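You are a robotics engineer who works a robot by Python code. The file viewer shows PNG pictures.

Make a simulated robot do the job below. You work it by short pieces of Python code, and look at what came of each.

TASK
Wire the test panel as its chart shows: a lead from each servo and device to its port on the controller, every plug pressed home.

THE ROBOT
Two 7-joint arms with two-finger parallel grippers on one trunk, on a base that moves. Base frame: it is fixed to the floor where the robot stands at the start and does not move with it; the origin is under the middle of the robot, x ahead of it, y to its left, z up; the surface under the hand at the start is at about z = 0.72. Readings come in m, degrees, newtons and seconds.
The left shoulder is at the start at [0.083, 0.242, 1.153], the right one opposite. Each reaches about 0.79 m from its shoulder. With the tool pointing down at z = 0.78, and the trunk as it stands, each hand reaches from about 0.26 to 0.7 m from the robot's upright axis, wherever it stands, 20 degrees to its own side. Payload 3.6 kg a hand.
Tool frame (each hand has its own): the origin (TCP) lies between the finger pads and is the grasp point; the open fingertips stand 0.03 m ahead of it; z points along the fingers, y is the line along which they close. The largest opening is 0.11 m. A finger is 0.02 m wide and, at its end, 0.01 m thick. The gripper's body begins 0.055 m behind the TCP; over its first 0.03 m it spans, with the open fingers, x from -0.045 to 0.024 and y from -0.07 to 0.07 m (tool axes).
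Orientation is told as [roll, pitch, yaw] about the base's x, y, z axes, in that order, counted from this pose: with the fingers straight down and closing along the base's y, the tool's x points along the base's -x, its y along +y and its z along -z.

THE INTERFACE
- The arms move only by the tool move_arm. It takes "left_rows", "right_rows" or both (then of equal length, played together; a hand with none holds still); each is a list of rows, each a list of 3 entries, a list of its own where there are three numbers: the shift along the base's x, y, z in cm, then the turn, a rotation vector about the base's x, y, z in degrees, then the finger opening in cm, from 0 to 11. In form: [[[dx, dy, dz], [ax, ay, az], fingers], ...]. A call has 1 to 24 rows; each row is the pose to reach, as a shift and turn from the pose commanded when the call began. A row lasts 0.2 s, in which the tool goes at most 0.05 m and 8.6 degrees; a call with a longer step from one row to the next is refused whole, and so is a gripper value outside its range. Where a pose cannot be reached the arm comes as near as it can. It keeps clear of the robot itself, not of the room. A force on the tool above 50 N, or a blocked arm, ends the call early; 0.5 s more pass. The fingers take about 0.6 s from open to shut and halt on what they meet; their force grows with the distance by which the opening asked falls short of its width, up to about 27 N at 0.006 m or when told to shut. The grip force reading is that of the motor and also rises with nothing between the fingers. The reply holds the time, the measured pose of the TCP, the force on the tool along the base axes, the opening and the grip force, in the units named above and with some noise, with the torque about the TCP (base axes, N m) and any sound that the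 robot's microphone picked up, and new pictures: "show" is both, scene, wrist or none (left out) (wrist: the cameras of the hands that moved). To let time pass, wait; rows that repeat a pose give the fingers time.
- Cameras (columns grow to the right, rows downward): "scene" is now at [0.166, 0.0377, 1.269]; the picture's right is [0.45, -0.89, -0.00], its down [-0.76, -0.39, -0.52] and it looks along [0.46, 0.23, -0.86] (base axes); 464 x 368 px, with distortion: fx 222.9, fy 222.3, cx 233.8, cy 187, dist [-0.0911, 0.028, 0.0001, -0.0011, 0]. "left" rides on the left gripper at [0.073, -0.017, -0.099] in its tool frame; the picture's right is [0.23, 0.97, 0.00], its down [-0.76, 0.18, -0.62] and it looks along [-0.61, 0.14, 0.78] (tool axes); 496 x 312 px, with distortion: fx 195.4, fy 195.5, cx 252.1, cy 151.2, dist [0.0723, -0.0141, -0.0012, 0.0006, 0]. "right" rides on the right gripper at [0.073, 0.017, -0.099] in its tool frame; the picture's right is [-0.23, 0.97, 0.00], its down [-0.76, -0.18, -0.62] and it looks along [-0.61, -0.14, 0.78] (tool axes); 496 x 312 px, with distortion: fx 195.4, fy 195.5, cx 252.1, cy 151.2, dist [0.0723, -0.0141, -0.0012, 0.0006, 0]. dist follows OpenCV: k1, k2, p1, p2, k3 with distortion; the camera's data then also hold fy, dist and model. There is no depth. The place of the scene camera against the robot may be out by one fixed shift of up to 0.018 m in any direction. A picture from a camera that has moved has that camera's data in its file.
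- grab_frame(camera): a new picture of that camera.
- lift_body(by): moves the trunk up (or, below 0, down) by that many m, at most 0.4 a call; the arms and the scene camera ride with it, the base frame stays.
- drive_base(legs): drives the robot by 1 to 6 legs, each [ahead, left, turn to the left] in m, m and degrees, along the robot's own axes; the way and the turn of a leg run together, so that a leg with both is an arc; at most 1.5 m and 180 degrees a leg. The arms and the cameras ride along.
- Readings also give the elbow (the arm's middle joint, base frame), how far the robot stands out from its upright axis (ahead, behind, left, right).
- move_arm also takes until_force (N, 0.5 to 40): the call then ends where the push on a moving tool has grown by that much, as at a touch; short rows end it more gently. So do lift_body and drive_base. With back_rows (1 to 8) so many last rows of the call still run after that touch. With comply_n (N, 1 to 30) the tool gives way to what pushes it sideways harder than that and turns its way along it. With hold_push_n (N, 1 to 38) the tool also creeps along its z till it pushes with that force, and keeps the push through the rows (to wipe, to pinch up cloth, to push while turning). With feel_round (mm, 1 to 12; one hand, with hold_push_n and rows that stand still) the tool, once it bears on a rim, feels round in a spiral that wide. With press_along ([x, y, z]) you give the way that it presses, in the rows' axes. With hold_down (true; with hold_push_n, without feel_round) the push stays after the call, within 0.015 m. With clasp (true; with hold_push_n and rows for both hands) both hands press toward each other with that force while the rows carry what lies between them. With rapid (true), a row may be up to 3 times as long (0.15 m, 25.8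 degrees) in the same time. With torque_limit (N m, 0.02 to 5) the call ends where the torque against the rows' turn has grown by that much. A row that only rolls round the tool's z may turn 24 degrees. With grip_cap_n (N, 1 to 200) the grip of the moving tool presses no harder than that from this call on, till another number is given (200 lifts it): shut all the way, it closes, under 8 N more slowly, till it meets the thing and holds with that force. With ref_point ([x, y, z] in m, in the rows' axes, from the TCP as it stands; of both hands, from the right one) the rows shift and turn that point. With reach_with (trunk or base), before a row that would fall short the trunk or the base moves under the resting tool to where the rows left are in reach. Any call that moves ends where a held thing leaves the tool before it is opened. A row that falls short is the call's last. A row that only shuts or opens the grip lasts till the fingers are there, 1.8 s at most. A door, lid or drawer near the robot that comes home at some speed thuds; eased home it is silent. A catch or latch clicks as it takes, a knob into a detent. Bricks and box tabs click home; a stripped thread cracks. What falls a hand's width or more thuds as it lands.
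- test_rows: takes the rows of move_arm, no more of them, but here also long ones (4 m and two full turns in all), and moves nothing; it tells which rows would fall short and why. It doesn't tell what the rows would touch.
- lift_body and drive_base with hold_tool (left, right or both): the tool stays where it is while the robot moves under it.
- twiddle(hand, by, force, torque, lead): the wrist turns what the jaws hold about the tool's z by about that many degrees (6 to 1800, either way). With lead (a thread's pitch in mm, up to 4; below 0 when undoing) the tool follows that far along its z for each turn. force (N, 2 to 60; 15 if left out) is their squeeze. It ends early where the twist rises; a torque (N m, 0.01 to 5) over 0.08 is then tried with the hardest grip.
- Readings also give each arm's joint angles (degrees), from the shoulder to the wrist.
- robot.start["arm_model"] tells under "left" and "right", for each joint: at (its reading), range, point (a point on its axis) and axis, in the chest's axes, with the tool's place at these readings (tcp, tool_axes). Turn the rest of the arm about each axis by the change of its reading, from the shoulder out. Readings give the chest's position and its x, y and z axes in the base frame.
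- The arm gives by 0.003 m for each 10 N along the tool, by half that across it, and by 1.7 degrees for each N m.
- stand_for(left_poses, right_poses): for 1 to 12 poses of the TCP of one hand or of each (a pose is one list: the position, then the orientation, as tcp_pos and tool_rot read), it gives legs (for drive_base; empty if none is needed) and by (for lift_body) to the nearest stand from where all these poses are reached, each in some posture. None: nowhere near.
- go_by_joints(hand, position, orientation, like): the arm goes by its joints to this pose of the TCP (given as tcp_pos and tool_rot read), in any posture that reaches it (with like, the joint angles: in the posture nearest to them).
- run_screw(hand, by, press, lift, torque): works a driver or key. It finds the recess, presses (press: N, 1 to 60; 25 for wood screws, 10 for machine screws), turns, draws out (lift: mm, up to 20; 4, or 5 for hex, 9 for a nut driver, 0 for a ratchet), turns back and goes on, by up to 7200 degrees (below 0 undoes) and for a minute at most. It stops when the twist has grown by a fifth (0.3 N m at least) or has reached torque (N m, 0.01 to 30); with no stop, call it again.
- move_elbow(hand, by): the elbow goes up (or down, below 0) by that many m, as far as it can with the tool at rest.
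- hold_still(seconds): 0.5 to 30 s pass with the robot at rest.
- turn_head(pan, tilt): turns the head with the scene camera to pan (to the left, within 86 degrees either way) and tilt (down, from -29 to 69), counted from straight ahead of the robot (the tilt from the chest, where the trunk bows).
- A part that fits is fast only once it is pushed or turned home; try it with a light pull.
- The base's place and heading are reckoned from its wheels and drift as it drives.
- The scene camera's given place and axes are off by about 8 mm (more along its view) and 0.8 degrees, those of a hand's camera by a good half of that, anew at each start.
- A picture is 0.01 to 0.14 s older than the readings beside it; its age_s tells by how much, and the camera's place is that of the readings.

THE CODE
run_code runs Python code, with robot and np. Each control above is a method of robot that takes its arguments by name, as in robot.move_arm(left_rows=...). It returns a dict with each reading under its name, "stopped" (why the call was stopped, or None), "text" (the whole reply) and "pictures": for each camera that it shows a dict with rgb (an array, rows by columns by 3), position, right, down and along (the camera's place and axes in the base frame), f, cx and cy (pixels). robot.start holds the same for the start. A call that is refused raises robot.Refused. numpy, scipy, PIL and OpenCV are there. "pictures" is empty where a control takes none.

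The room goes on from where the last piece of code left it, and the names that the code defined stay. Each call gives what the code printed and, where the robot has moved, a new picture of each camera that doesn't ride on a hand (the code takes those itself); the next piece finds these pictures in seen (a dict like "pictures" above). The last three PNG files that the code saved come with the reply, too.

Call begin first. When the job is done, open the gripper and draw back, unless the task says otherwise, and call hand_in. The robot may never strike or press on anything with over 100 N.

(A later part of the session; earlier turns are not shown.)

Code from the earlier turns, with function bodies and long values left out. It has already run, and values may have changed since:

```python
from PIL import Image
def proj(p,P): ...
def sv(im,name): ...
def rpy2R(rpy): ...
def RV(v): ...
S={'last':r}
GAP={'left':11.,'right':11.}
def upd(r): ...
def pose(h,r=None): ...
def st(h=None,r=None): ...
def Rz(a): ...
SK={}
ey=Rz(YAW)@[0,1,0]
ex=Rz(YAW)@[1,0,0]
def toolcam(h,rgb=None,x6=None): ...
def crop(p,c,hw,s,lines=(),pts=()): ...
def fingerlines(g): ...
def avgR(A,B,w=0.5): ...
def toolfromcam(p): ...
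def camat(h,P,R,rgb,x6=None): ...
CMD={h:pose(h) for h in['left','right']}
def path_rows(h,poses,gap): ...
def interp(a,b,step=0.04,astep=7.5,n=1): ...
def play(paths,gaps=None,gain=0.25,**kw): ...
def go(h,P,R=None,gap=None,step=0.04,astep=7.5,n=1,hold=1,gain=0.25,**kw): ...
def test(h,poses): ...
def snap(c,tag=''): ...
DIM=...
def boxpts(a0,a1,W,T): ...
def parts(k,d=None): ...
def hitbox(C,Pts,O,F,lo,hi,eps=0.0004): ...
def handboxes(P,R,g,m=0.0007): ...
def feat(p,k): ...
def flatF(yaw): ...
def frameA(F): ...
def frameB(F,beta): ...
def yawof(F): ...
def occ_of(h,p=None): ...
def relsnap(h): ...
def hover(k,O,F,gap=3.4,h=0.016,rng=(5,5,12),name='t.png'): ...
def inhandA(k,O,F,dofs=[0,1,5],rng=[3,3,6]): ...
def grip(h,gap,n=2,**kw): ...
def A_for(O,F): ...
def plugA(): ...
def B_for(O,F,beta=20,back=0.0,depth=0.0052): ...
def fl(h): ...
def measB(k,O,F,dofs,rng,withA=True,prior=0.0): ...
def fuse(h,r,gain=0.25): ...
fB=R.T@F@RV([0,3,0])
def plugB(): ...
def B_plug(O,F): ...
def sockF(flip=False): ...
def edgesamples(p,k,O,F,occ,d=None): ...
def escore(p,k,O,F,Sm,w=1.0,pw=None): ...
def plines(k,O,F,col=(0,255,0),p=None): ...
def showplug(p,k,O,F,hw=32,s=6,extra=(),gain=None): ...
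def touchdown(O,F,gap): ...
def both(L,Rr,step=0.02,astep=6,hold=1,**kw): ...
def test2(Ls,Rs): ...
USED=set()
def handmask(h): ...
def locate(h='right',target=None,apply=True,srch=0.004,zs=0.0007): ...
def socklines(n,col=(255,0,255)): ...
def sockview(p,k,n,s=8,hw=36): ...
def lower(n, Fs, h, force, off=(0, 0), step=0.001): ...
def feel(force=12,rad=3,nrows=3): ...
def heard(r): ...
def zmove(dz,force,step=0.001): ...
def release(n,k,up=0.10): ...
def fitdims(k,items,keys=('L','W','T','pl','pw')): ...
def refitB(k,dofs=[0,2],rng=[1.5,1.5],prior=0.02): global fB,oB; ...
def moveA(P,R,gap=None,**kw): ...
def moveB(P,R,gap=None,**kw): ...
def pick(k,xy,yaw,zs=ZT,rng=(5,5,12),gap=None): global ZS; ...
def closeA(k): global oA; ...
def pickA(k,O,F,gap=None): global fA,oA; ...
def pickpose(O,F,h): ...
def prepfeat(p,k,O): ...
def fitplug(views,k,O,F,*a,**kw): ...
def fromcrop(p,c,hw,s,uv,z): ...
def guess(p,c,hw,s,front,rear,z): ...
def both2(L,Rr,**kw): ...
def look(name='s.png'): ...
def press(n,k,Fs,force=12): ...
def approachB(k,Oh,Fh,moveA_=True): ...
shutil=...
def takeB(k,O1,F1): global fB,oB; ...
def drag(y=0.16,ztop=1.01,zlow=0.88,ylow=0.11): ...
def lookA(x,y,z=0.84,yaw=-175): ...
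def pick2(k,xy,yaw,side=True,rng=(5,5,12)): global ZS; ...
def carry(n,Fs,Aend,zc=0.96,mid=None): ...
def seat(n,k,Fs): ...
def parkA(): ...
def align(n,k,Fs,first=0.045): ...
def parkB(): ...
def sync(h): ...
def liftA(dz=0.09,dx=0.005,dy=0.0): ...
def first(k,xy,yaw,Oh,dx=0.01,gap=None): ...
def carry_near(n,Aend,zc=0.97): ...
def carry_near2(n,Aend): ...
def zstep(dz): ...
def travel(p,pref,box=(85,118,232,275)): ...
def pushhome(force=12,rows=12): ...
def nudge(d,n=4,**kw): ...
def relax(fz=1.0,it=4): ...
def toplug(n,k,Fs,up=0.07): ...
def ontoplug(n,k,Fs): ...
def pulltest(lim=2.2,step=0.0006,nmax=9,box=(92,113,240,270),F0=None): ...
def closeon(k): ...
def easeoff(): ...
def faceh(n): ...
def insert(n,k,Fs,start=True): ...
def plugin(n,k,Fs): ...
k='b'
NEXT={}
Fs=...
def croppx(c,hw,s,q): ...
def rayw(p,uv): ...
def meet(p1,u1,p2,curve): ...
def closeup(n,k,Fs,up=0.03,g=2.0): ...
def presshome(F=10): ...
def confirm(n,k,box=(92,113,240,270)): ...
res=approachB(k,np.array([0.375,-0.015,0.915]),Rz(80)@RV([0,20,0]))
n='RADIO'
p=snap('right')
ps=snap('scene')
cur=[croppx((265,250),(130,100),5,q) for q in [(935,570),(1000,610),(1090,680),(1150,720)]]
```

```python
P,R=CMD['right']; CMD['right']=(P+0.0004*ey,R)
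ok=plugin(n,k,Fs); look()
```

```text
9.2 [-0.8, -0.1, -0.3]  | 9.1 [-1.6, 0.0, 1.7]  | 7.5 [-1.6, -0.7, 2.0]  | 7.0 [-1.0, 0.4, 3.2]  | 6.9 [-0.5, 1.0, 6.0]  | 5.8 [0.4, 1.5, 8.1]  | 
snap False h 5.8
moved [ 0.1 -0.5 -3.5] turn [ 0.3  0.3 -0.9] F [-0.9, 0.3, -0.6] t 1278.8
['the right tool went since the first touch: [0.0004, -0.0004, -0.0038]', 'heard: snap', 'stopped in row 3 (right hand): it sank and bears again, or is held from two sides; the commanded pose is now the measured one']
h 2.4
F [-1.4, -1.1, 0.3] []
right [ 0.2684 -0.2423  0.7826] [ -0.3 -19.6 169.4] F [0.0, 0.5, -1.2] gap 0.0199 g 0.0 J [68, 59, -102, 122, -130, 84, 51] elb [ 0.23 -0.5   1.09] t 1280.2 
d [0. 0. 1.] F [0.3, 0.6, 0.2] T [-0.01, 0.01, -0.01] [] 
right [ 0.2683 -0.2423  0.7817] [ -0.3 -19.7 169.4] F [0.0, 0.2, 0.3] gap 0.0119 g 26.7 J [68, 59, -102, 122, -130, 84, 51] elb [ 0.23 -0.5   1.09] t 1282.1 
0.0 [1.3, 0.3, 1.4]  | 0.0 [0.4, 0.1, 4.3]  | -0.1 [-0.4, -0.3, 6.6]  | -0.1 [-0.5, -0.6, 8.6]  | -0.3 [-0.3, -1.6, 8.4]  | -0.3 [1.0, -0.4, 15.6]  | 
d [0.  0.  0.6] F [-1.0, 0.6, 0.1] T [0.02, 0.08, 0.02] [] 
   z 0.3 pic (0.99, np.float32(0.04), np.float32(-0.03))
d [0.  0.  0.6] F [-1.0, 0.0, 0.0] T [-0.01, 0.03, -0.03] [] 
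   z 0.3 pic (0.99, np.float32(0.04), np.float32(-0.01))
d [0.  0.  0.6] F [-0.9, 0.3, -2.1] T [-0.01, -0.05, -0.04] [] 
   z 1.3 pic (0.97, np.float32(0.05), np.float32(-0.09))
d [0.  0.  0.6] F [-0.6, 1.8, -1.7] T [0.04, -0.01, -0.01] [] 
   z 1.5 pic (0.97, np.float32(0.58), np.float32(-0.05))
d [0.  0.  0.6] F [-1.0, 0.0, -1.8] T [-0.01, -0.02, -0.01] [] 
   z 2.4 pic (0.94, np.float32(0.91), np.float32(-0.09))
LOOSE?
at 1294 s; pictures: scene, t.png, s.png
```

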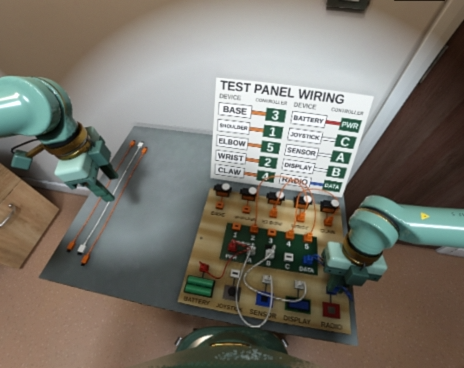

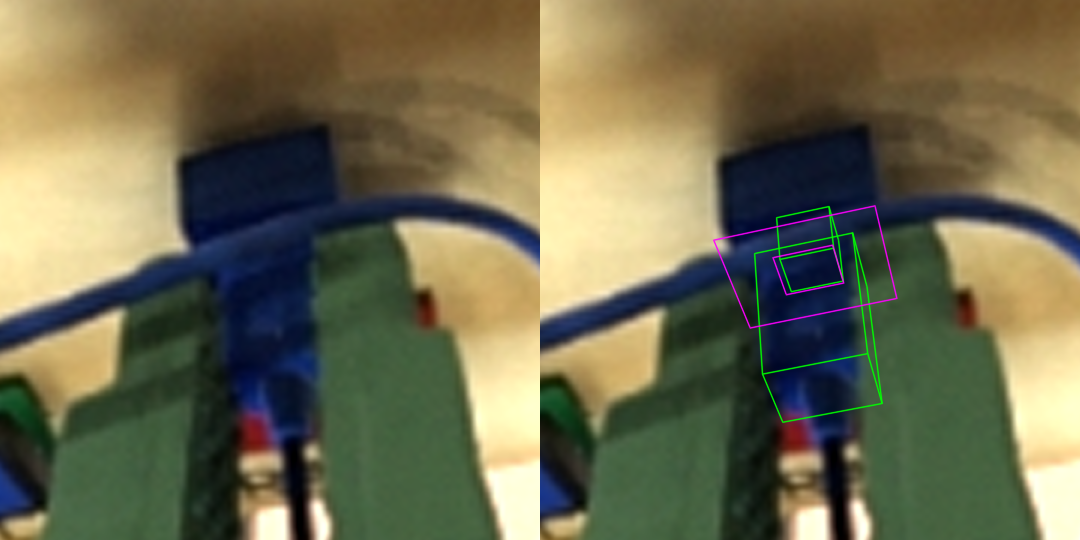

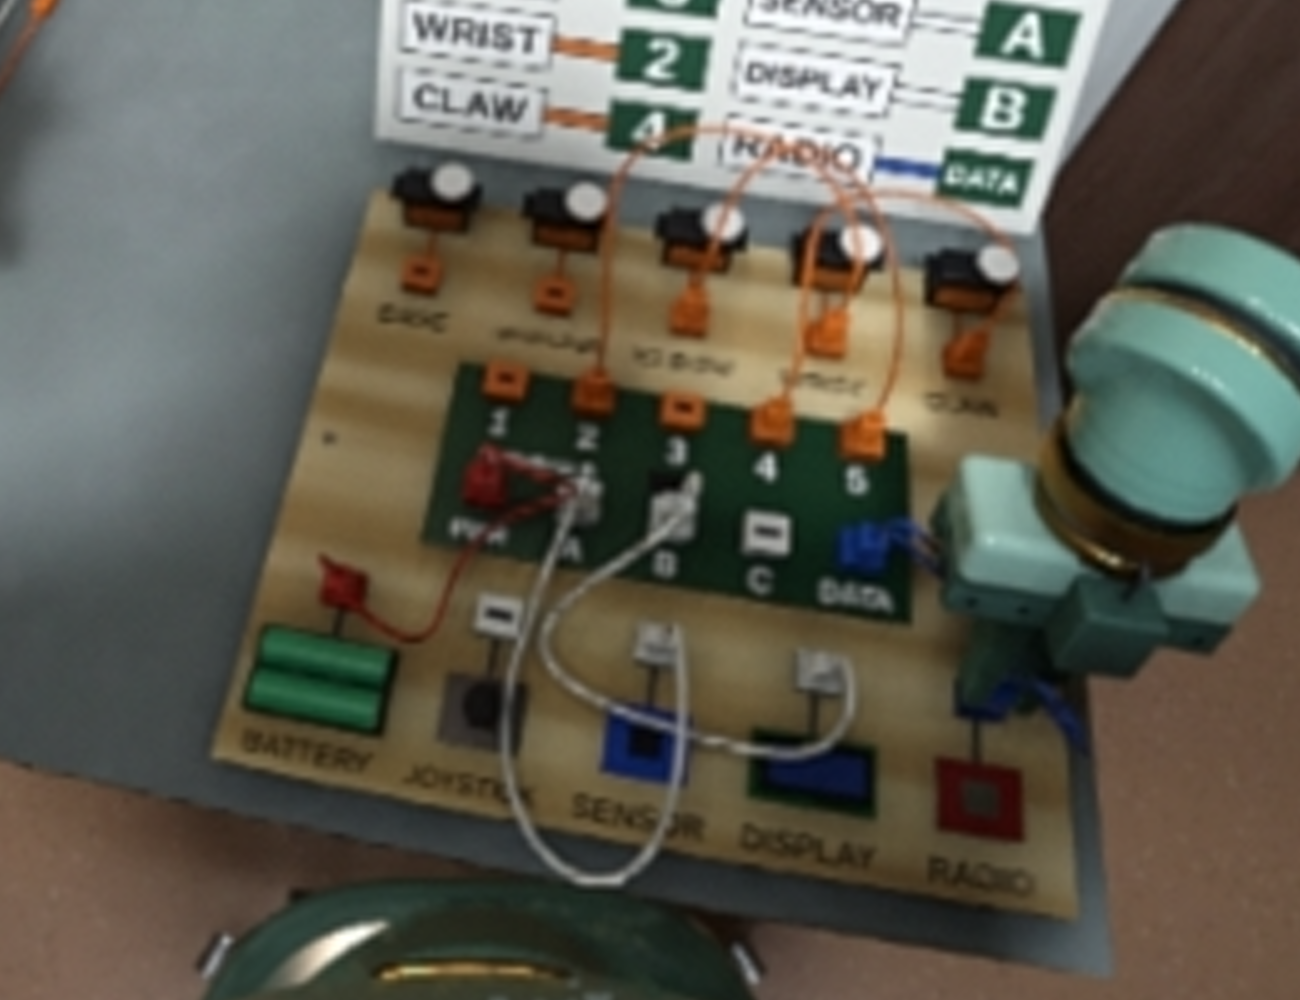

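```python
def presshome(F=11):
    z0=pose('right')[0][2]
    for i in range(14):
        f=np.array(S['last']['right_ft_force'])
        if f[2]>F: break
        rows=[[[float(f[0]*0.010),float(f[1]*0.010),-0.1],[0,0,0],GAP['right']]]*3
        r=upd(robot.move_arm(right_rows=rows)); print(round((r['right_tcp_pos'][2]-z0)*1000,1),r['right_ft_force'],heard(r) or '',end=' | ')
    for i in range(6):
        f=np.array(S['last']['right_ft_force'])
        if f[2]<5: break
        rows=[[[float(f[0]*0.010),float(f[1]*0.010),float(min(0.2,(f[2]-2)*0.022))],[0,0,0],GAP['right']]]*3
        r=upd(robot.move_arm(right_rows=rows))
    print('\nleft at',S['last']['right_ft_force']); sync('right')
def confirm(n,k,box=(92,113,240,270),press=True):
    if press: presshome(11)
    sync('right'); r=grip('right',DIM[k]['W']*100+0.7,3); print(heard(r)); nudge([0,0,0.001]); sync('right'); grip('right',0,3)
    ok,tot=pulltest(lim=2.4,box=box)
    if ok:
        easeoff(); Fs=sockF((CMD['right'][1]@fB)[:,2]@ex>0); USED.add(n)
        grip('right',DIM[k]['W']*100+1.4,2); P,R=CMD['right']
        go('right',P-R[:,2]*0.012,step=0.006,hold=3,gain=0); p,d=locate('right',n)
        c=proj(p,SK[n]+[0,0,0.005])[0]; im=np.asarray(p['rgb']).astype(float); g=float(np.clip(230/np.percentile(im[85:150,220:285],99),1,3)); q=dict(p,rgb=np.clip(im*g,0,255))
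        sv(np.hstack([crop(q,c,30,10),crop(q,c,30,10,plines(k,SK[n],Fs,p=p)+socklines(n))]),'r.png')
        P,R=CMD['right']; go('right',P-R[:,2]*0.023,step=0.01,hold=0,gain=0); go('right',P-R[:,2]*0.023+[0,0,0.10],step=0.02,until_force=3)
    return ok
ok=confirm(n,k,box=(90,108,240,270)); look()
```

```text
-0.1 [-1.3, -0.1, -0.2]  | -0.1 [-1.3, -0.1, 1.9]  | -0.1 [-2.1, 0.6, 3.6]  | -0.1 [-0.7, 1.2, 6.9]  | -1.1 [0.3, -1.0, 7.6]  | -1.6 [0.3, 0.4, 8.2]  | -3.0 [-0.2, 1.2, 8.0]  | -3.4 [0.0, 1.0, 9.2]  | -3.4 [-0.4, 0.1, 11.4]  | 
left at [-2.0, 1.1, 3.1]
right [ 0.2671 -0.2426  0.7787] [ -0.5 -19.5 169.5] F [0.9, -0.1, 0.2] gap 0.0199 g 0.1 J [67, 59, -102, 122, -130, 84, 51] elb [ 0.23 -0.5   1.08] t 1303.1 
[]
d [0. 0. 1.] F [-0.4, -0.2, 0.1] T [-0.05, 0.0, -0.03] [] 
right [ 0.2678 -0.2418  0.7793] [ -0.6 -19.5 169.5] F [0.3, 0.4, 1.4] gap 0.012 g 27.5 J [67, 59, -102, 122, -130, 84, 51] elb [ 0.23 -0.5   1.08] t 1305.0 
d [0.  0.  0.6] F [-0.9, 0.7, 1.0] T [0.03, 0.02, 0.03] [] 
   z 0.3 pic (1.0, np.float32(-0.01), np.float32(0.0))
d [0.  0.  0.6] F [-0.4, 0.6, -4.4] T [0.03, -0.07, -0.02] [] 
   z 0.3 pic (1.0, np.float32(0.02), np.float32(0.02))
   mean F [-0.9, 0.2, -3.1]
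HOLDS
d [ 0.   0.  -0.8] F [-2.0, 0.3, 0.3] T [-0.01, 0.01, -0.01] [] 
d [ 0.   0.  -0.8] F [-0.8, -0.1, 0.4] T [-0.01, 0.05, 0.01] [] 
d [ 0.   0.  -0.8] F [-1.3, -0.8, 4.3] T [-0.02, 0.11, 0.01] [] 
right [ 0.2682 -0.2417  0.7789] [ -0.6 -19.6 169.5] F [-0.3, 0.6, 0.2] gap 0.0269 g 0.0 J [67, 59, -102, 122, -130, 84, 51] elb [ 0.23 -0.5   1.08] t 1312.1 
holes {'C': [-1.2, 1.0]} corr [ 1.  -1.1 -0.1]
at 1319 s; pictures: scene, r.png, s.png
```

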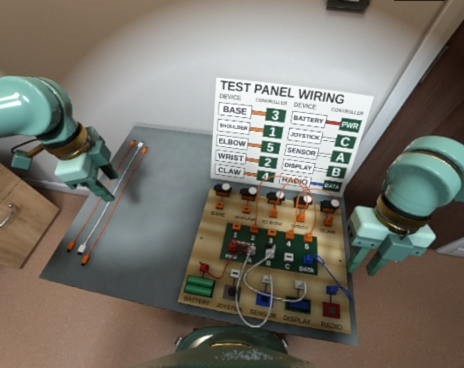

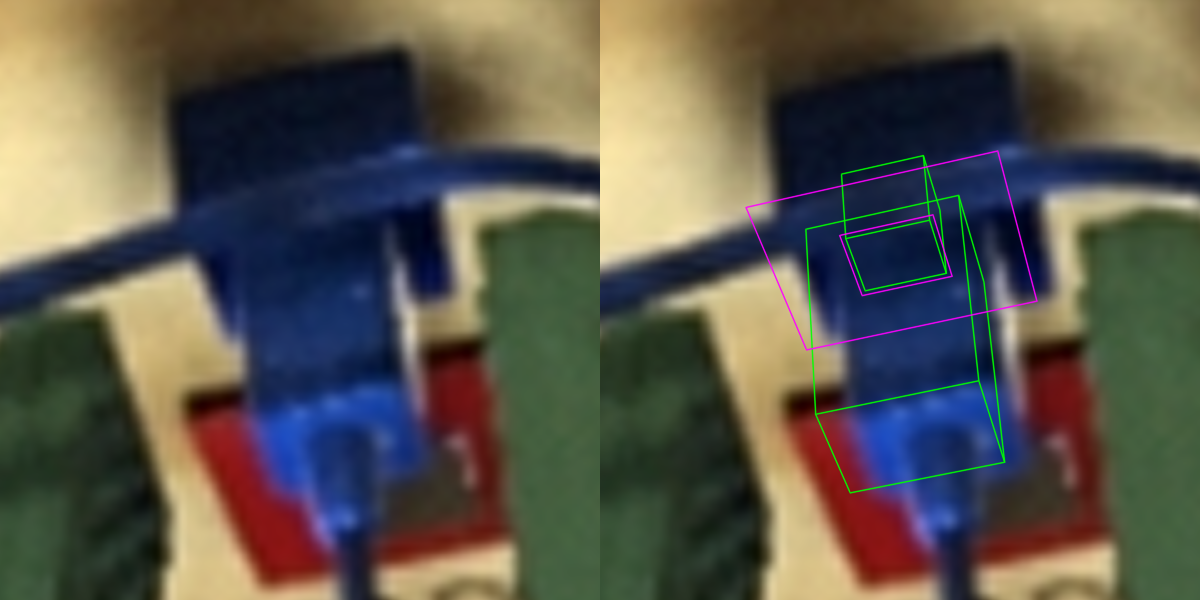

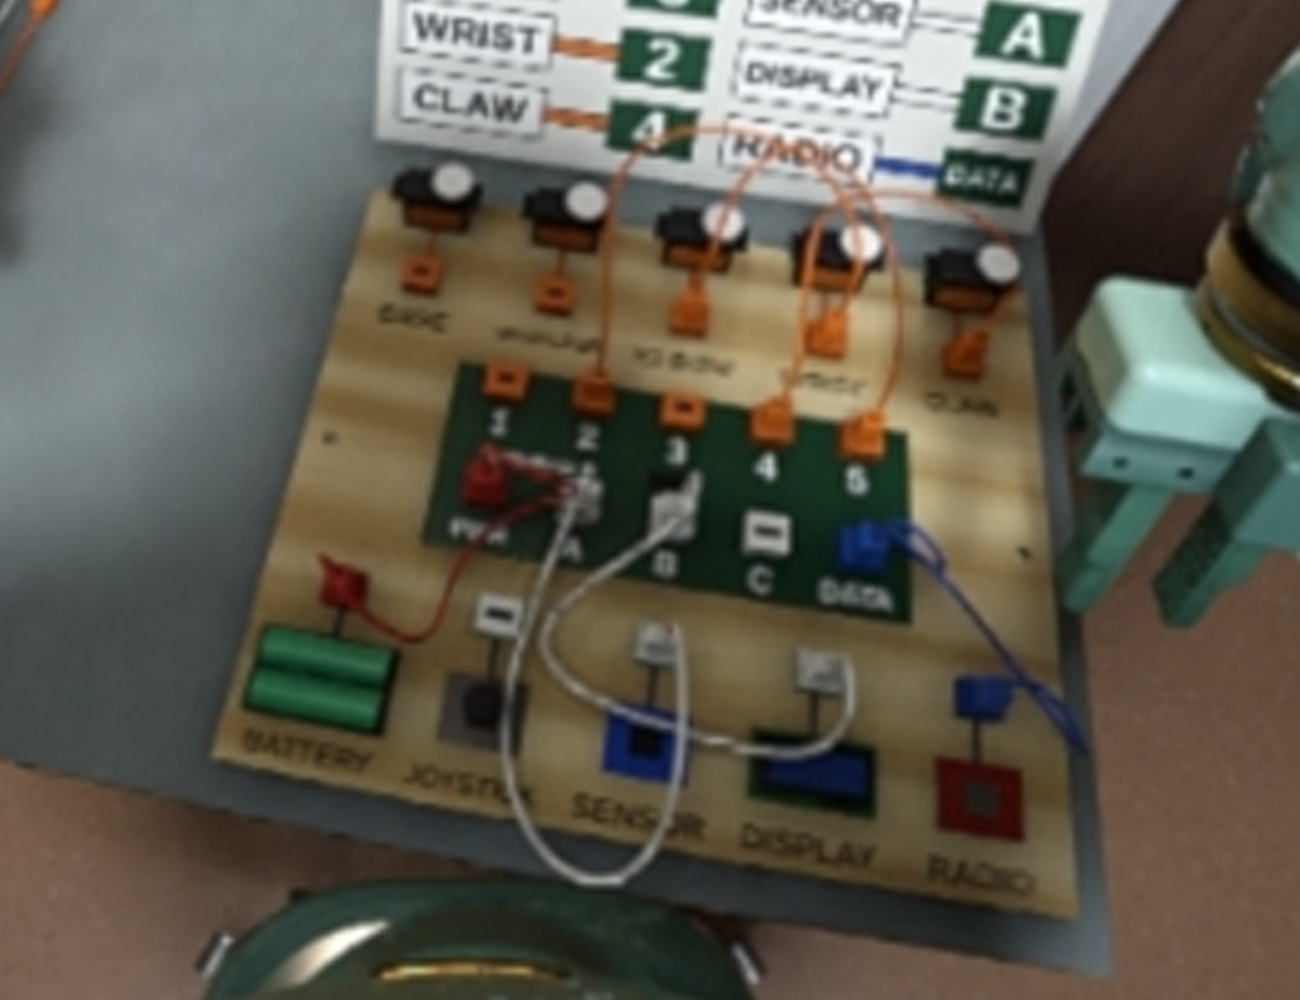

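```python
def repress(n,k,Fs,F=16,up=0.09,box=(92,113,240,270),go_=True):
    if go_: toplug(n,k,Fs,up=up)
    P,R=B_plug(SK[n],Fs); go('right',P-R[:,2]*0.012,R,step=0.006,hold=3,gain=0); p=relsnap('right')
    c=proj(p,SK[n]+[0,0,0.005])[0]; im=np.asarray(p['rgb']).astype(float); g=float(np.clip(230/np.percentile(im[85:150,220:285],99),1,3)); q=dict(p,rgb=np.clip(im*g,0,255)); before=crop(q,c,30,10)
    go('right',P+[0,0,0.0008],R,step=0.004,hold=2,gain=0); r=closeon(k)
    if abs(r['right_finger_gap']-(DIM[k]['W']-0.0011))>0.0015: print('odd gap'); sv(before,'r.png'); return False
    pref=snap('right'); presshome(F); print('travel',travel(snap('right'),pref,box))
    ok=confirm(n,k,box,press=False)
    if ok: sv(np.hstack([before,np.asarray(Image.open('r.png'))]),'r.png')
    return ok
ok=repress('RADIO','b',Fs,up=0.05,box=(90,108,240,270))
```

```text
holes {'C': [0.0, 0.5], 'JOYSTICK': [0.0, 0.9]} corr [-0.2 -0.4 -0.1]
right [ 0.278  -0.2429  0.8108] [  0.  -19.3 170.3] F [-0.5, -0.2, 0.4] gap 0.0269 g 0.1 J [71, 60, -101, 124, -128, 89, 49] elb [ 0.23 -0.5   1.1 ] t 1322.2 
right [ 0.2687 -0.2403  0.7787] [  0.  -19.3 170.3] F [0.4, -0.6, -0.4] gap 0.0159 g 0.5 J [67, 58, -102, 122, -131, 85, 50] elb [ 0.23 -0.49  1.08] t 1325.6 
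right [ 0.2677 -0.2407  0.7783] [  0.  -19.2 170.3] F [0.6, -1.6, -0.3] gap 0.0119 g 27.0 J [67, 58, -102, 122, -131, 85, 51] elb [ 0.23 -0.49  1.09] t 1326.6 
0.0 [0.9, -2.0, 4.5]  | -0.1 [-1.1, -2.1, 6.2]  | -0.1 [-0.9, -1.8, 6.9]  | -0.2 [-0.2, -3.0, 9.9]  | -0.3 [-0.4, -1.1, 15.7]  | -0.4 [-2.0, -0.6, 17.2]  | 
left at [-0.8, 0.1, 3.0]
travel (0.99, np.float32(-0.2), np.float32(-0.12))
right [ 0.2683 -0.2427  0.7775] [  0.3 -19.3 170.3] F [-0.5, 0.0, 0.5] gap 0.0198 g 0.0 J [67, 58, -102, 121, -131, 85, 50] elb [ 0.23 -0.49  1.08] t 1333.9 
[]
d [0. 0. 1.] F [0.5, -0.4, 0.4] T [0.01, -0.01, 0.01] [] 
right [ 0.2684 -0.2413  0.7795] [  0.2 -19.4 170.3] F [-0.5, 1.6, 0.8] gap 0.012 g 26.7 J [67, 58, -102, 122, -131, 85, 50] elb [ 0.23 -0.49  1.08] t 1335.8 
d [0.  0.  0.6] F [0.0, 1.9, 0.0] T [0.07, -0.01, -0.03] [] 
   z -0.1 pic (0.99, np.float32(0.01), np.float32(0.01))
d [0.  0.  0.6] F [1.9, 1.5, -2.2] T [0.05, -0.1, 0.0] [] 
   z 0.0 pic (0.99, np.float32(0.05), np.float32(-0.05))
d [0.  0.  0.6] F [2.5, 0.4, -5.5] T [-0.01, -0.16, 0.03] [] 
   z 0.0 pic (0.99, np.float32(0.07), np.float32(-0.04))
   mean F [2.7, 0.6, -5.4]
HOLDS
d [ 0.   0.  -0.8] F [0.4, 0.7, -2.9] T [0.05, -0.03, -0.02] [] 
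d [ 0.   0.  -0.8] F [1.3, -0.7, 0.3] T [0.01, -0.04, -0.02] [] 
d [ 0.   0.  -0.8] F [2.3, -0.5, 1.4] T [0.02, -0.02, -0.01] [] 
right [ 0.2678 -0.2408  0.7801] [  0.2 -19.3 170.2] F [1.0, 0.1, 0.2] gap 0.027 g 0.0 J [67, 58, -102, 122, -131, 85, 50] elb [ 0.23 -0.49  1.08] t 1342.6 
holes {'C': [-0.7, -0.2]} corr [ 0.7  0.1 -0. ]
at 1349 s; pictures: scene, t.png, r.png
```

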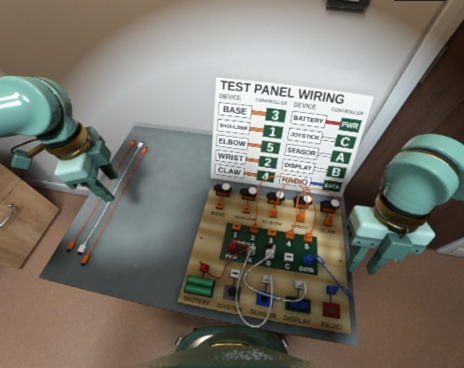

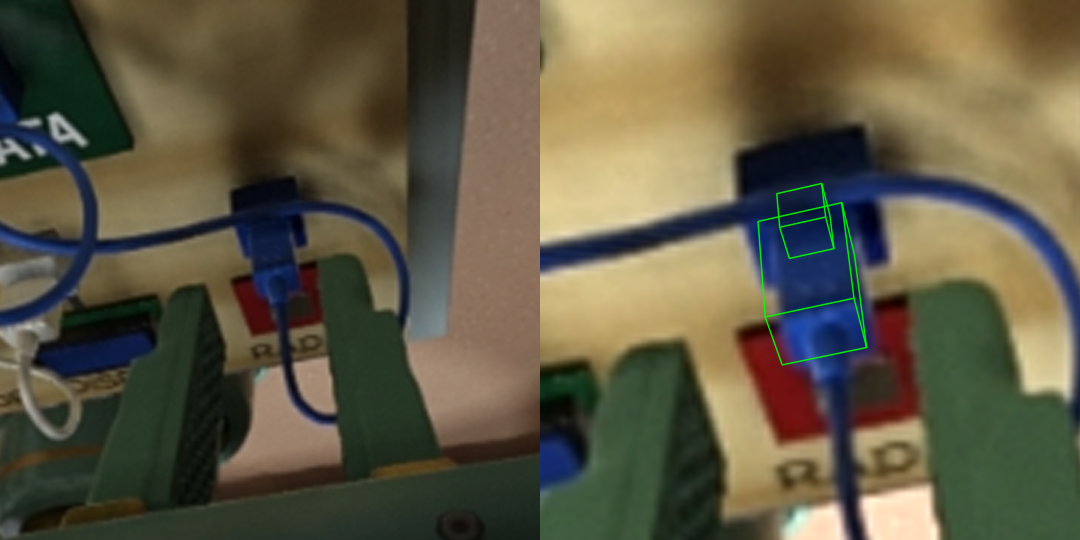

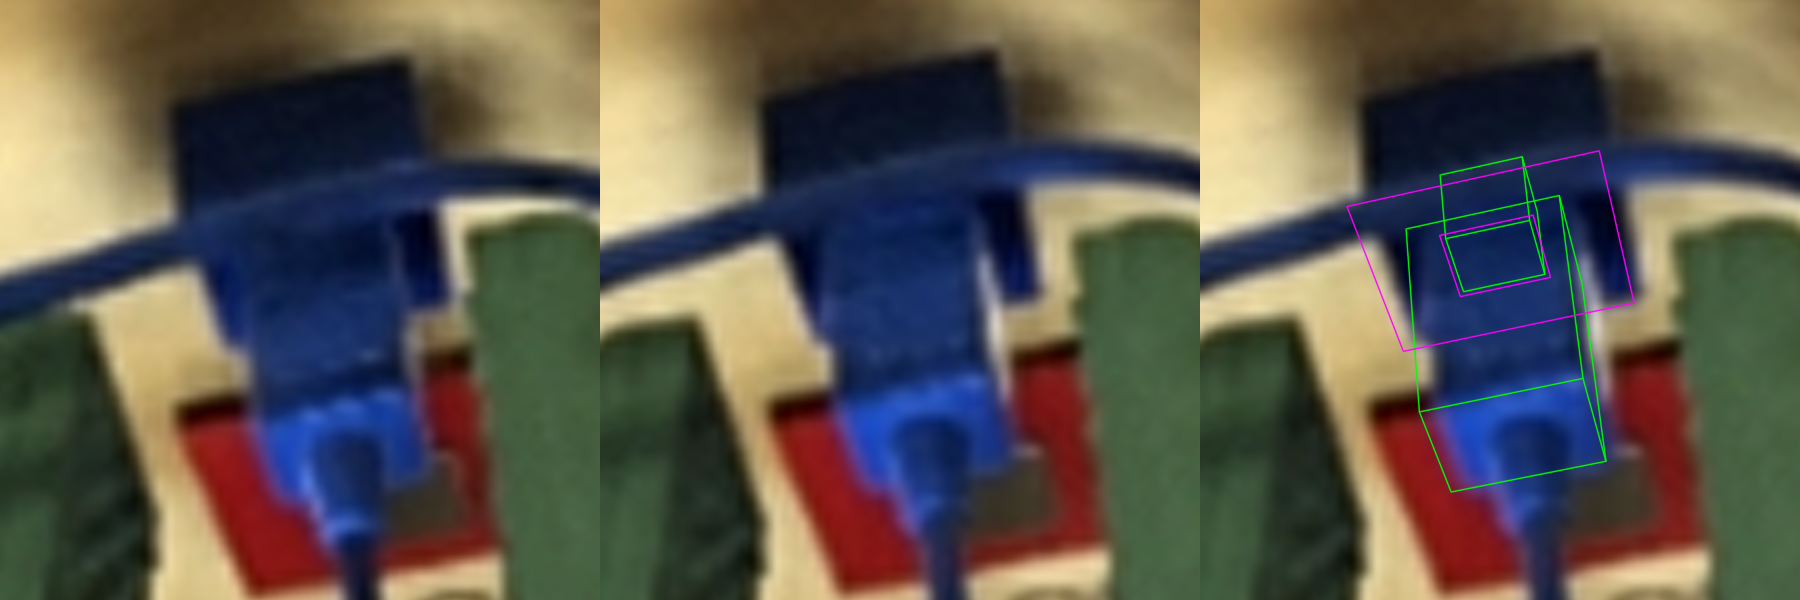

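```python
moveB([0.33,-0.15,0.94],CMD['right'][1],hold=0)
p=toplug('A','w',Fs,up=0.10)
```

```text
holes {'1': [-2.3, 2.1], 'C': [-2.5, 0.2]} corr [ 1.2 -1.4 -1.3]
right [ 0.3762 -0.0562  0.8171] [-1.000e-01 -1.900e+01  1.699e+02] F [0.1, 0.0, 0.2] gap 0.0298 g 0.1 J [75, 22, -96, 96, -122, 96, 54] elb [ 0.35 -0.33  1.07] t 1355.2
at 1355 s; pictures: scene, t.png
```

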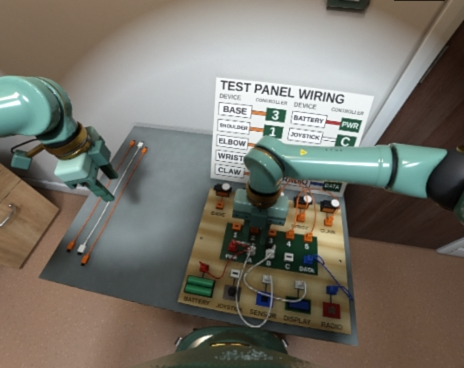

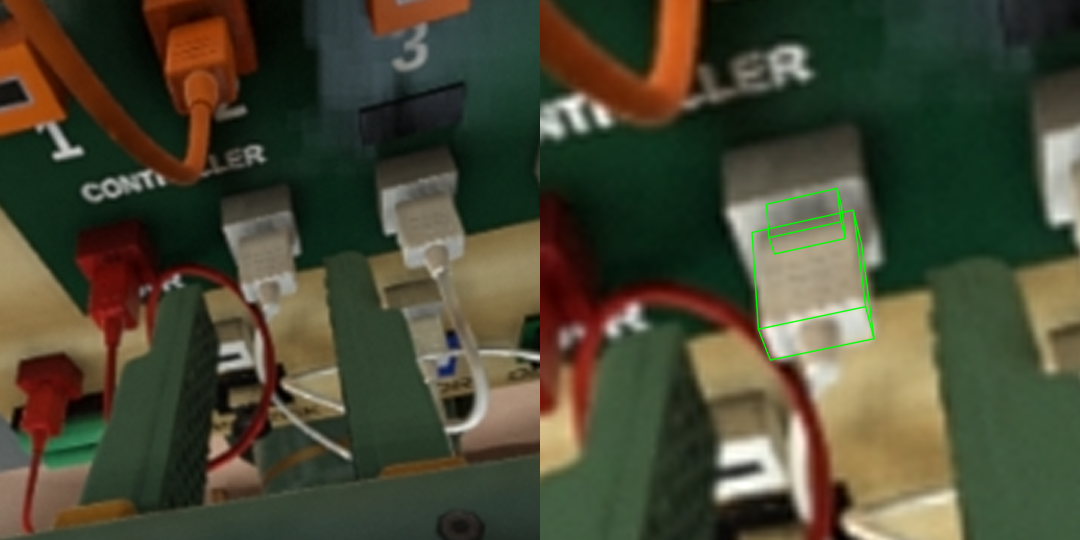

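```python
P,R=CMD['right']; go('right',P+[0,0,0.08],step=0.02,hold=0)
p=toplug('PWR','r',Fs,up=0.08)
```

```text
holes {'1': [-0.3, 0.6], 'C': [-0.8, -0.3]} corr [-0.  -0.5 -0.4]
right [ 0.3822 -0.0059  0.8166] [  0.2 -19.3 170.5] F [0.3, 0.6, -0.6] gap 0.0261 g 0.0 J [76, 13, -96, 88, -121, 96, 55] elb [ 0.36 -0.29  1.07] t 1360.3
at 1360 s; pictures: scene, t.png
```

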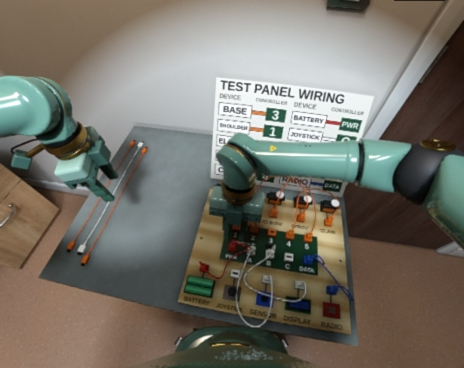

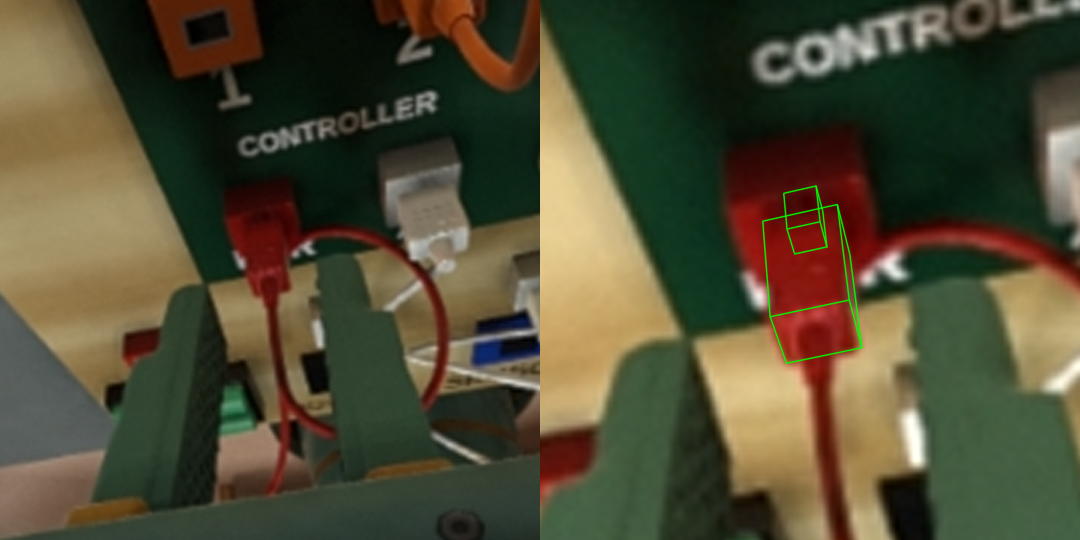

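```python
ok=repress('PWR','r',Fs,go_=False); shutil.copy('r.png','l.png')
if ok: ok=repress('BATTERY','r',Fs,up=0.10)
look()
```

```text
right [ 0.3714 -0.0029  0.7843] [ 1.000e-01 -1.940e+01  1.698e+02] F [0.2, 0.0, 0.8] gap 0.0151 g 0.0 J [72, 12, -97, 85, -123, 93, 56] elb [ 0.35 -0.28  1.04] t 1363.9 
right [ 0.3703 -0.0046  0.7849] [  0.3 -19.4 169.9] F [-1.4, -2.6, 0.8] gap 0.0112 g 27.0 J [72, 12, -98, 85, -123, 93, 56] elb [ 0.35 -0.28  1.05] t 1364.9 
0.0 [-2.0, -1.4, 1.1]  | 0.0 [1.4, -1.4, 2.9]  | -0.1 [-1.1, -1.9, 6.1]  | -0.4 [0.9, -2.8, 8.5]  | -0.5 [-1.5, -0.3, 10.8]  | -0.5 [-2.5, -0.6, 11.2]  | -0.5 [-0.8, -3.0, 15.6]  | -0.3 [-0.2, -1.1, 18.2]  | 
left at [1.2, 1.3, 3.6]
travel (0.98, np.float32(-0.27), np.float32(-0.16))
right [ 0.3716 -0.0042  0.783 ] [ -0.3 -19.2 170.1] F [-0.2, -0.3, 0.8] gap 0.0188 g 0.1 J [72, 13, -97, 86, -123, 92, 56] elb [ 0.35 -0.28  1.04] t 1374.5 
[]
d [0. 0. 1.] F [0.4, 0.3, -0.8] T [0.01, 0.02, -0.02] [] 
right [ 0.3713 -0.0049  0.7849] [ -0.3 -19.1 170.1] F [1.4, 0.5, 1.5] gap 0.0109 g 26.7 J [72, 13, -97, 86, -123, 92, 56] elb [ 0.35 -0.28  1.04] t 1376.4 
d [0.  0.  0.6] F [-1.2, 0.2, -1.0] T [0.0, 0.0, -0.02] [] 
   z 0.0 pic (0.99, np.float32(0.0), np.float32(0.04))
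d [0.  0.  0.6] F [-0.1, 3.0, -3.3] T [0.08, -0.03, -0.04] [] 
   z 0.1 pic (0.99, np.float32(0.02), np.float32(-0.01))
   mean F [-1.0, 3.3, -3.5]
HOLDS
d [ 0.   0.  -0.8] F [-1.1, 2.6, -0.2] T [0.08, -0.01, -0.05] [] 
d [ 0.   0.  -0.8] F [-1.3, 2.7, 0.0] T [0.09, 0.03, -0.04] [] 
d [ 0.   0.  -0.8] F [-2.2, 2.5, 2.2] T [0.11, 0.05, 0.02] [] 
right [ 0.3705 -0.0048  0.7845] [  0.  -19.2 169.9] F [-0.3, -0.6, 0.1] gap 0.026 g 0.2 J [72, 12, -98, 86, -123, 92, 56] elb [ 0.35 -0.28  1.05] t 1382.3 
holes {'1': [-2.3, -0.6], 'C': [-1.6, -0.8]} corr [ 2.1  0.4 -0.3]
holes {'JOYSTICK': [-0.1, -0.5]} corr [ 0.2  0.5 -0. ]
right [0.3316 0.064  0.8113] [ 1.000e-01 -1.940e+01  1.704e+02] F [0.4, 0.3, 1.1] gap 0.026 g 0.0 J [73, 3, -97, 86, -124, 95, 65] elb [ 0.35 -0.23  1.05] t 1393.8 
right [0.3203 0.0659 0.7785] [  0.2 -19.4 170.4] F [0.9, -0.2, 0.6] gap 0.0149 g 0.1 J [70, 2, -99, 84, -126, 92, 65] elb [ 0.34 -0.22  1.03] t 1397.3 
right [0.3201 0.0661 0.779 ] [ 1.000e-01 -1.890e+01  1.706e+02] F [-0.3, 0.5, 0.2] gap 0.0112 g 27.3 J [70, 2, -99, 84, -126, 92, 66] elb [ 0.34 -0.22  1.03] t 1398.3 
0.0 [1.3, 2.2, 3.1]  | -0.1 [0.4, -0.9, 5.7]  | -0.2 [0.6, -1.6, 7.5]  | -0.2 [0.6, -2.8, 11.8]  | -0.2 [0.7, -2.0, 14.3]  | -0.3 [0.4, -0.3, 15.5]  | -0.3 [1.1, 0.6, 19.0]  | 
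left at [0.7, 1.7, 3.7]
travel (0.99, np.float32(-0.15), np.float32(-0.01))
right [0.3206 0.066  0.7784] [ -0.2 -19.  170.4] F [0.4, 0.1, 0.4] gap 0.0189 g 0.1 J [69, 2, -99, 84, -126, 91, 66] elb [ 0.35 -0.22  1.03] t 1406.7 
[]
d [0. 0. 1.] F [0.3, -0.5, -0.3] T [0.02, -0.01, 0.0] [] 
right [0.3206 0.0652 0.7787] [-1.000e-01 -1.900e+01  1.703e+02] F [-0.1, 2.5, 0.9] gap 0.011 g 26.8 J [69, 2, -99, 84, -126, 91, 66] elb [ 0.34 -0.22  1.03] t 1408.6 
d [0.  0.  0.6] F [1.0, 2.5, 0.7] T [0.11, -0.07, -0.05] [] 
   z 0.1 pic (0.99, np.float32(0.02), np.float32(-0.01))
d [0.  0.  0.6] F [1.4, 3.9, 0.0] T [0.1, -0.07, -0.02] [] 
   z 0.1 pic (0.99, np.float32(0.05), np.float32(-0.02))
d [0.  0.  0.6] F [-0.4, 3.8, -2.1] T [0.13, -0.03, -0.05] [] 
   z 0.1 pic (0.99, np.float32(0.02), np.float32(-0.02))
d [0.  0.  0.6] F [0.2, 3.6, -3.4] T [0.15, 0.01, -0.08] [] 
   z 0.1 pic (0.99, np.float32(0.04), np.float32(-0.01))
   mean F [0.0, 3.7, -2.6]
HOLDS
d [ 0.   0.  -0.8] F [-0.9, 4.2, -2.4] T [0.12, 0.0, 0.0] [] 
d [ 0.   0.  -0.8] F [-1.9, 2.4, -0.7] T [0.15, 0.02, 0.02] [] 
d [ 0.   0.  -0.8] F [-1.1, 3.7, 0.4] T [0.07, 0.02, -0.03] [] 
d [ 0.   0.  -0.8] F [-0.7, 2.5, 3.1] T [0.1, 0.07, 0.0] [] 
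right [0.3213 0.0655 0.7789] [ 1.000e-01 -1.940e+01  1.705e+02] F [0.0, 0.2, 0.2] gap 0.0259 g 0.0 J [69, 2, -99, 84, -126, 91, 65] elb [ 0.34 -0.22  1.03] t 1418.0 
holes {'JOYSTICK': [-2.2, -1.0]} corr [ 2.2  0.6 -0.1]
at 1425 s; pictures: scene, t.png, r.png, s.png
```

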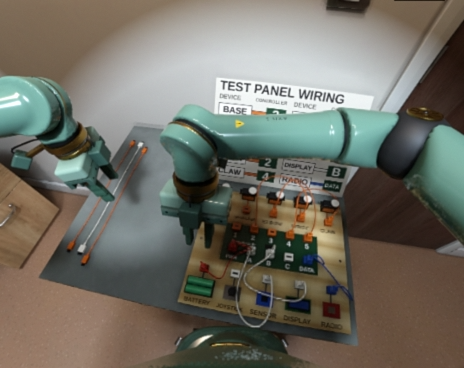

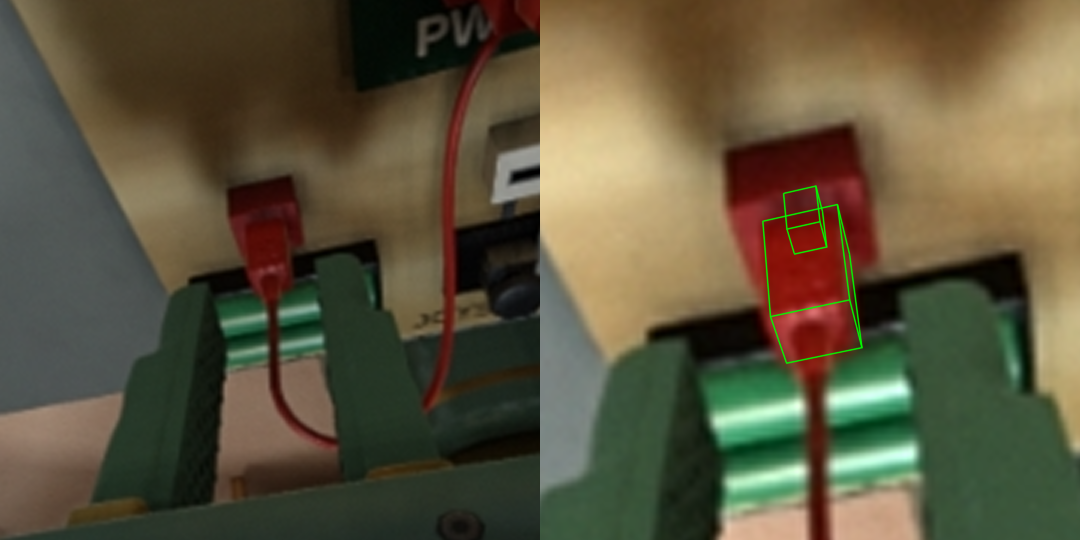

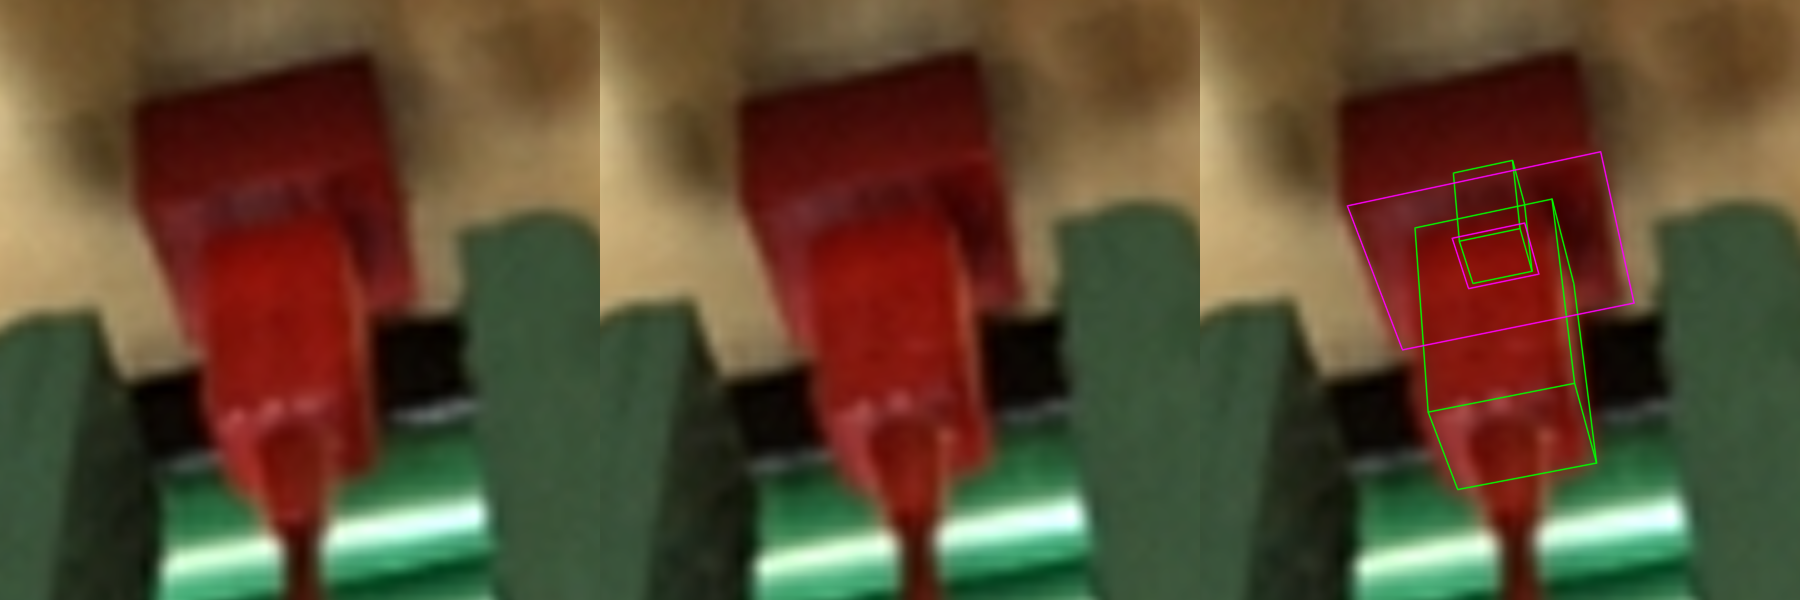

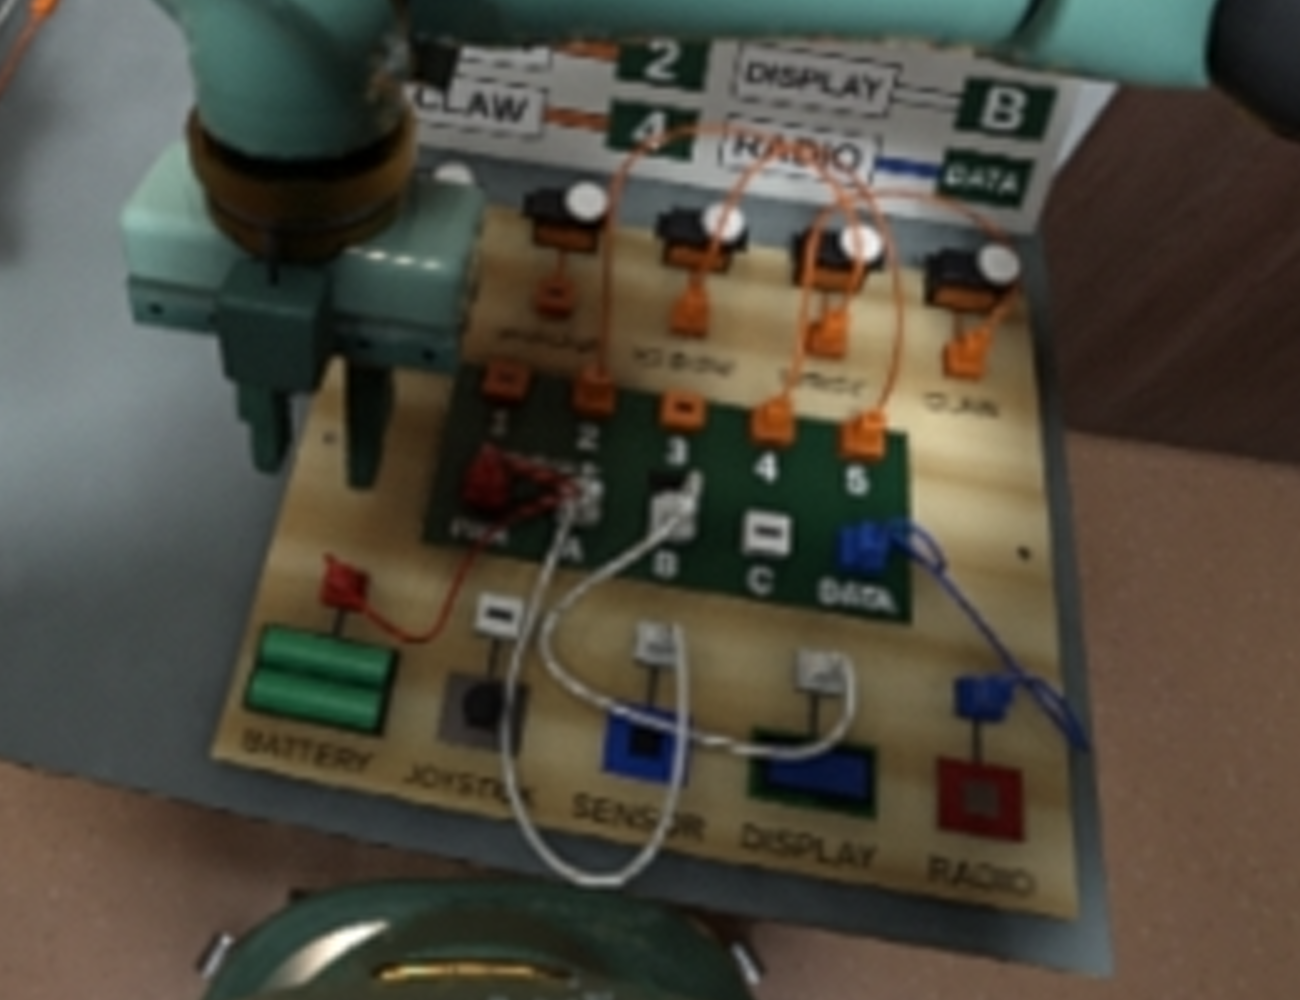

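```python
moveB([0.39,-0.05,0.97],rpy2R([0,10,-110]),gap=3.2,hold=0)
k='o'; res=first(k,NEXT['o2'][0],NEXT['o2'][1],[0.35,0.19,0.87],dx=0.03)
```

```text
plug [0.3192 0.3886 0.724 ] 169.3 score 0.55 shift [-0.3  0.4 -0.5]
STOPPED stopped in row 8 (left hand): the force on the tool changed by as much as was asked; the commanded pose now lies on the row's line, as far along as the tool got
touch at 0.7207 [-1.0, 0.2, 0.7]
score 0.48 shift [-0.9  0.  -0.8] in tool [-12.7   0.1  27.5] [ 0.  -0.  -0.8]
score 0.5 shift [ 1.5 -0.5 -0.1] in tool [-10.3   0.5  27.5] [-0.   0.  -0.1]
score 0.47 shift [0.2 0.4 0.4] in tool [-11.6  -0.5  27.5] [-0.   0.   0.4]
left [0.3067 0.3931 0.7511] [  0.    0.  -11.8] F [0.3, -0.7, -0.2] gap 0.0068 g 27.3 J [65, 78, -104, 116, 75, -61, 54] elb [0.14 0.54 1.13] t 1438.6 
True
score 0.53 shift [-0.4 -1.3 -0.9  2.8] in tool [ 1.   1.7 49.9] [-0.1  2.8  0.1]
left [0.3443 0.2055 0.8934] [  0.  -11.8 -69.8] F [0.2, 1.1, -1.0] gap 0.0068 g 27.3 J [79, 64, -94, 136, 92, -83, 28] elb [0.23 0.51 1.13] t 1447.7 
right [0.3632 0.1476 0.8943] [ -0.1  58.  -70.4] F [0.3, 0.2, -1.1] gap 0.032 g 0.0 J [68, 12, -88, 91, -90, 47, -64] elb [ 0.34 -0.28  1.03] t 1447.7
at 1448 s; pictures: scene, r.png, l.png, t.png
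```

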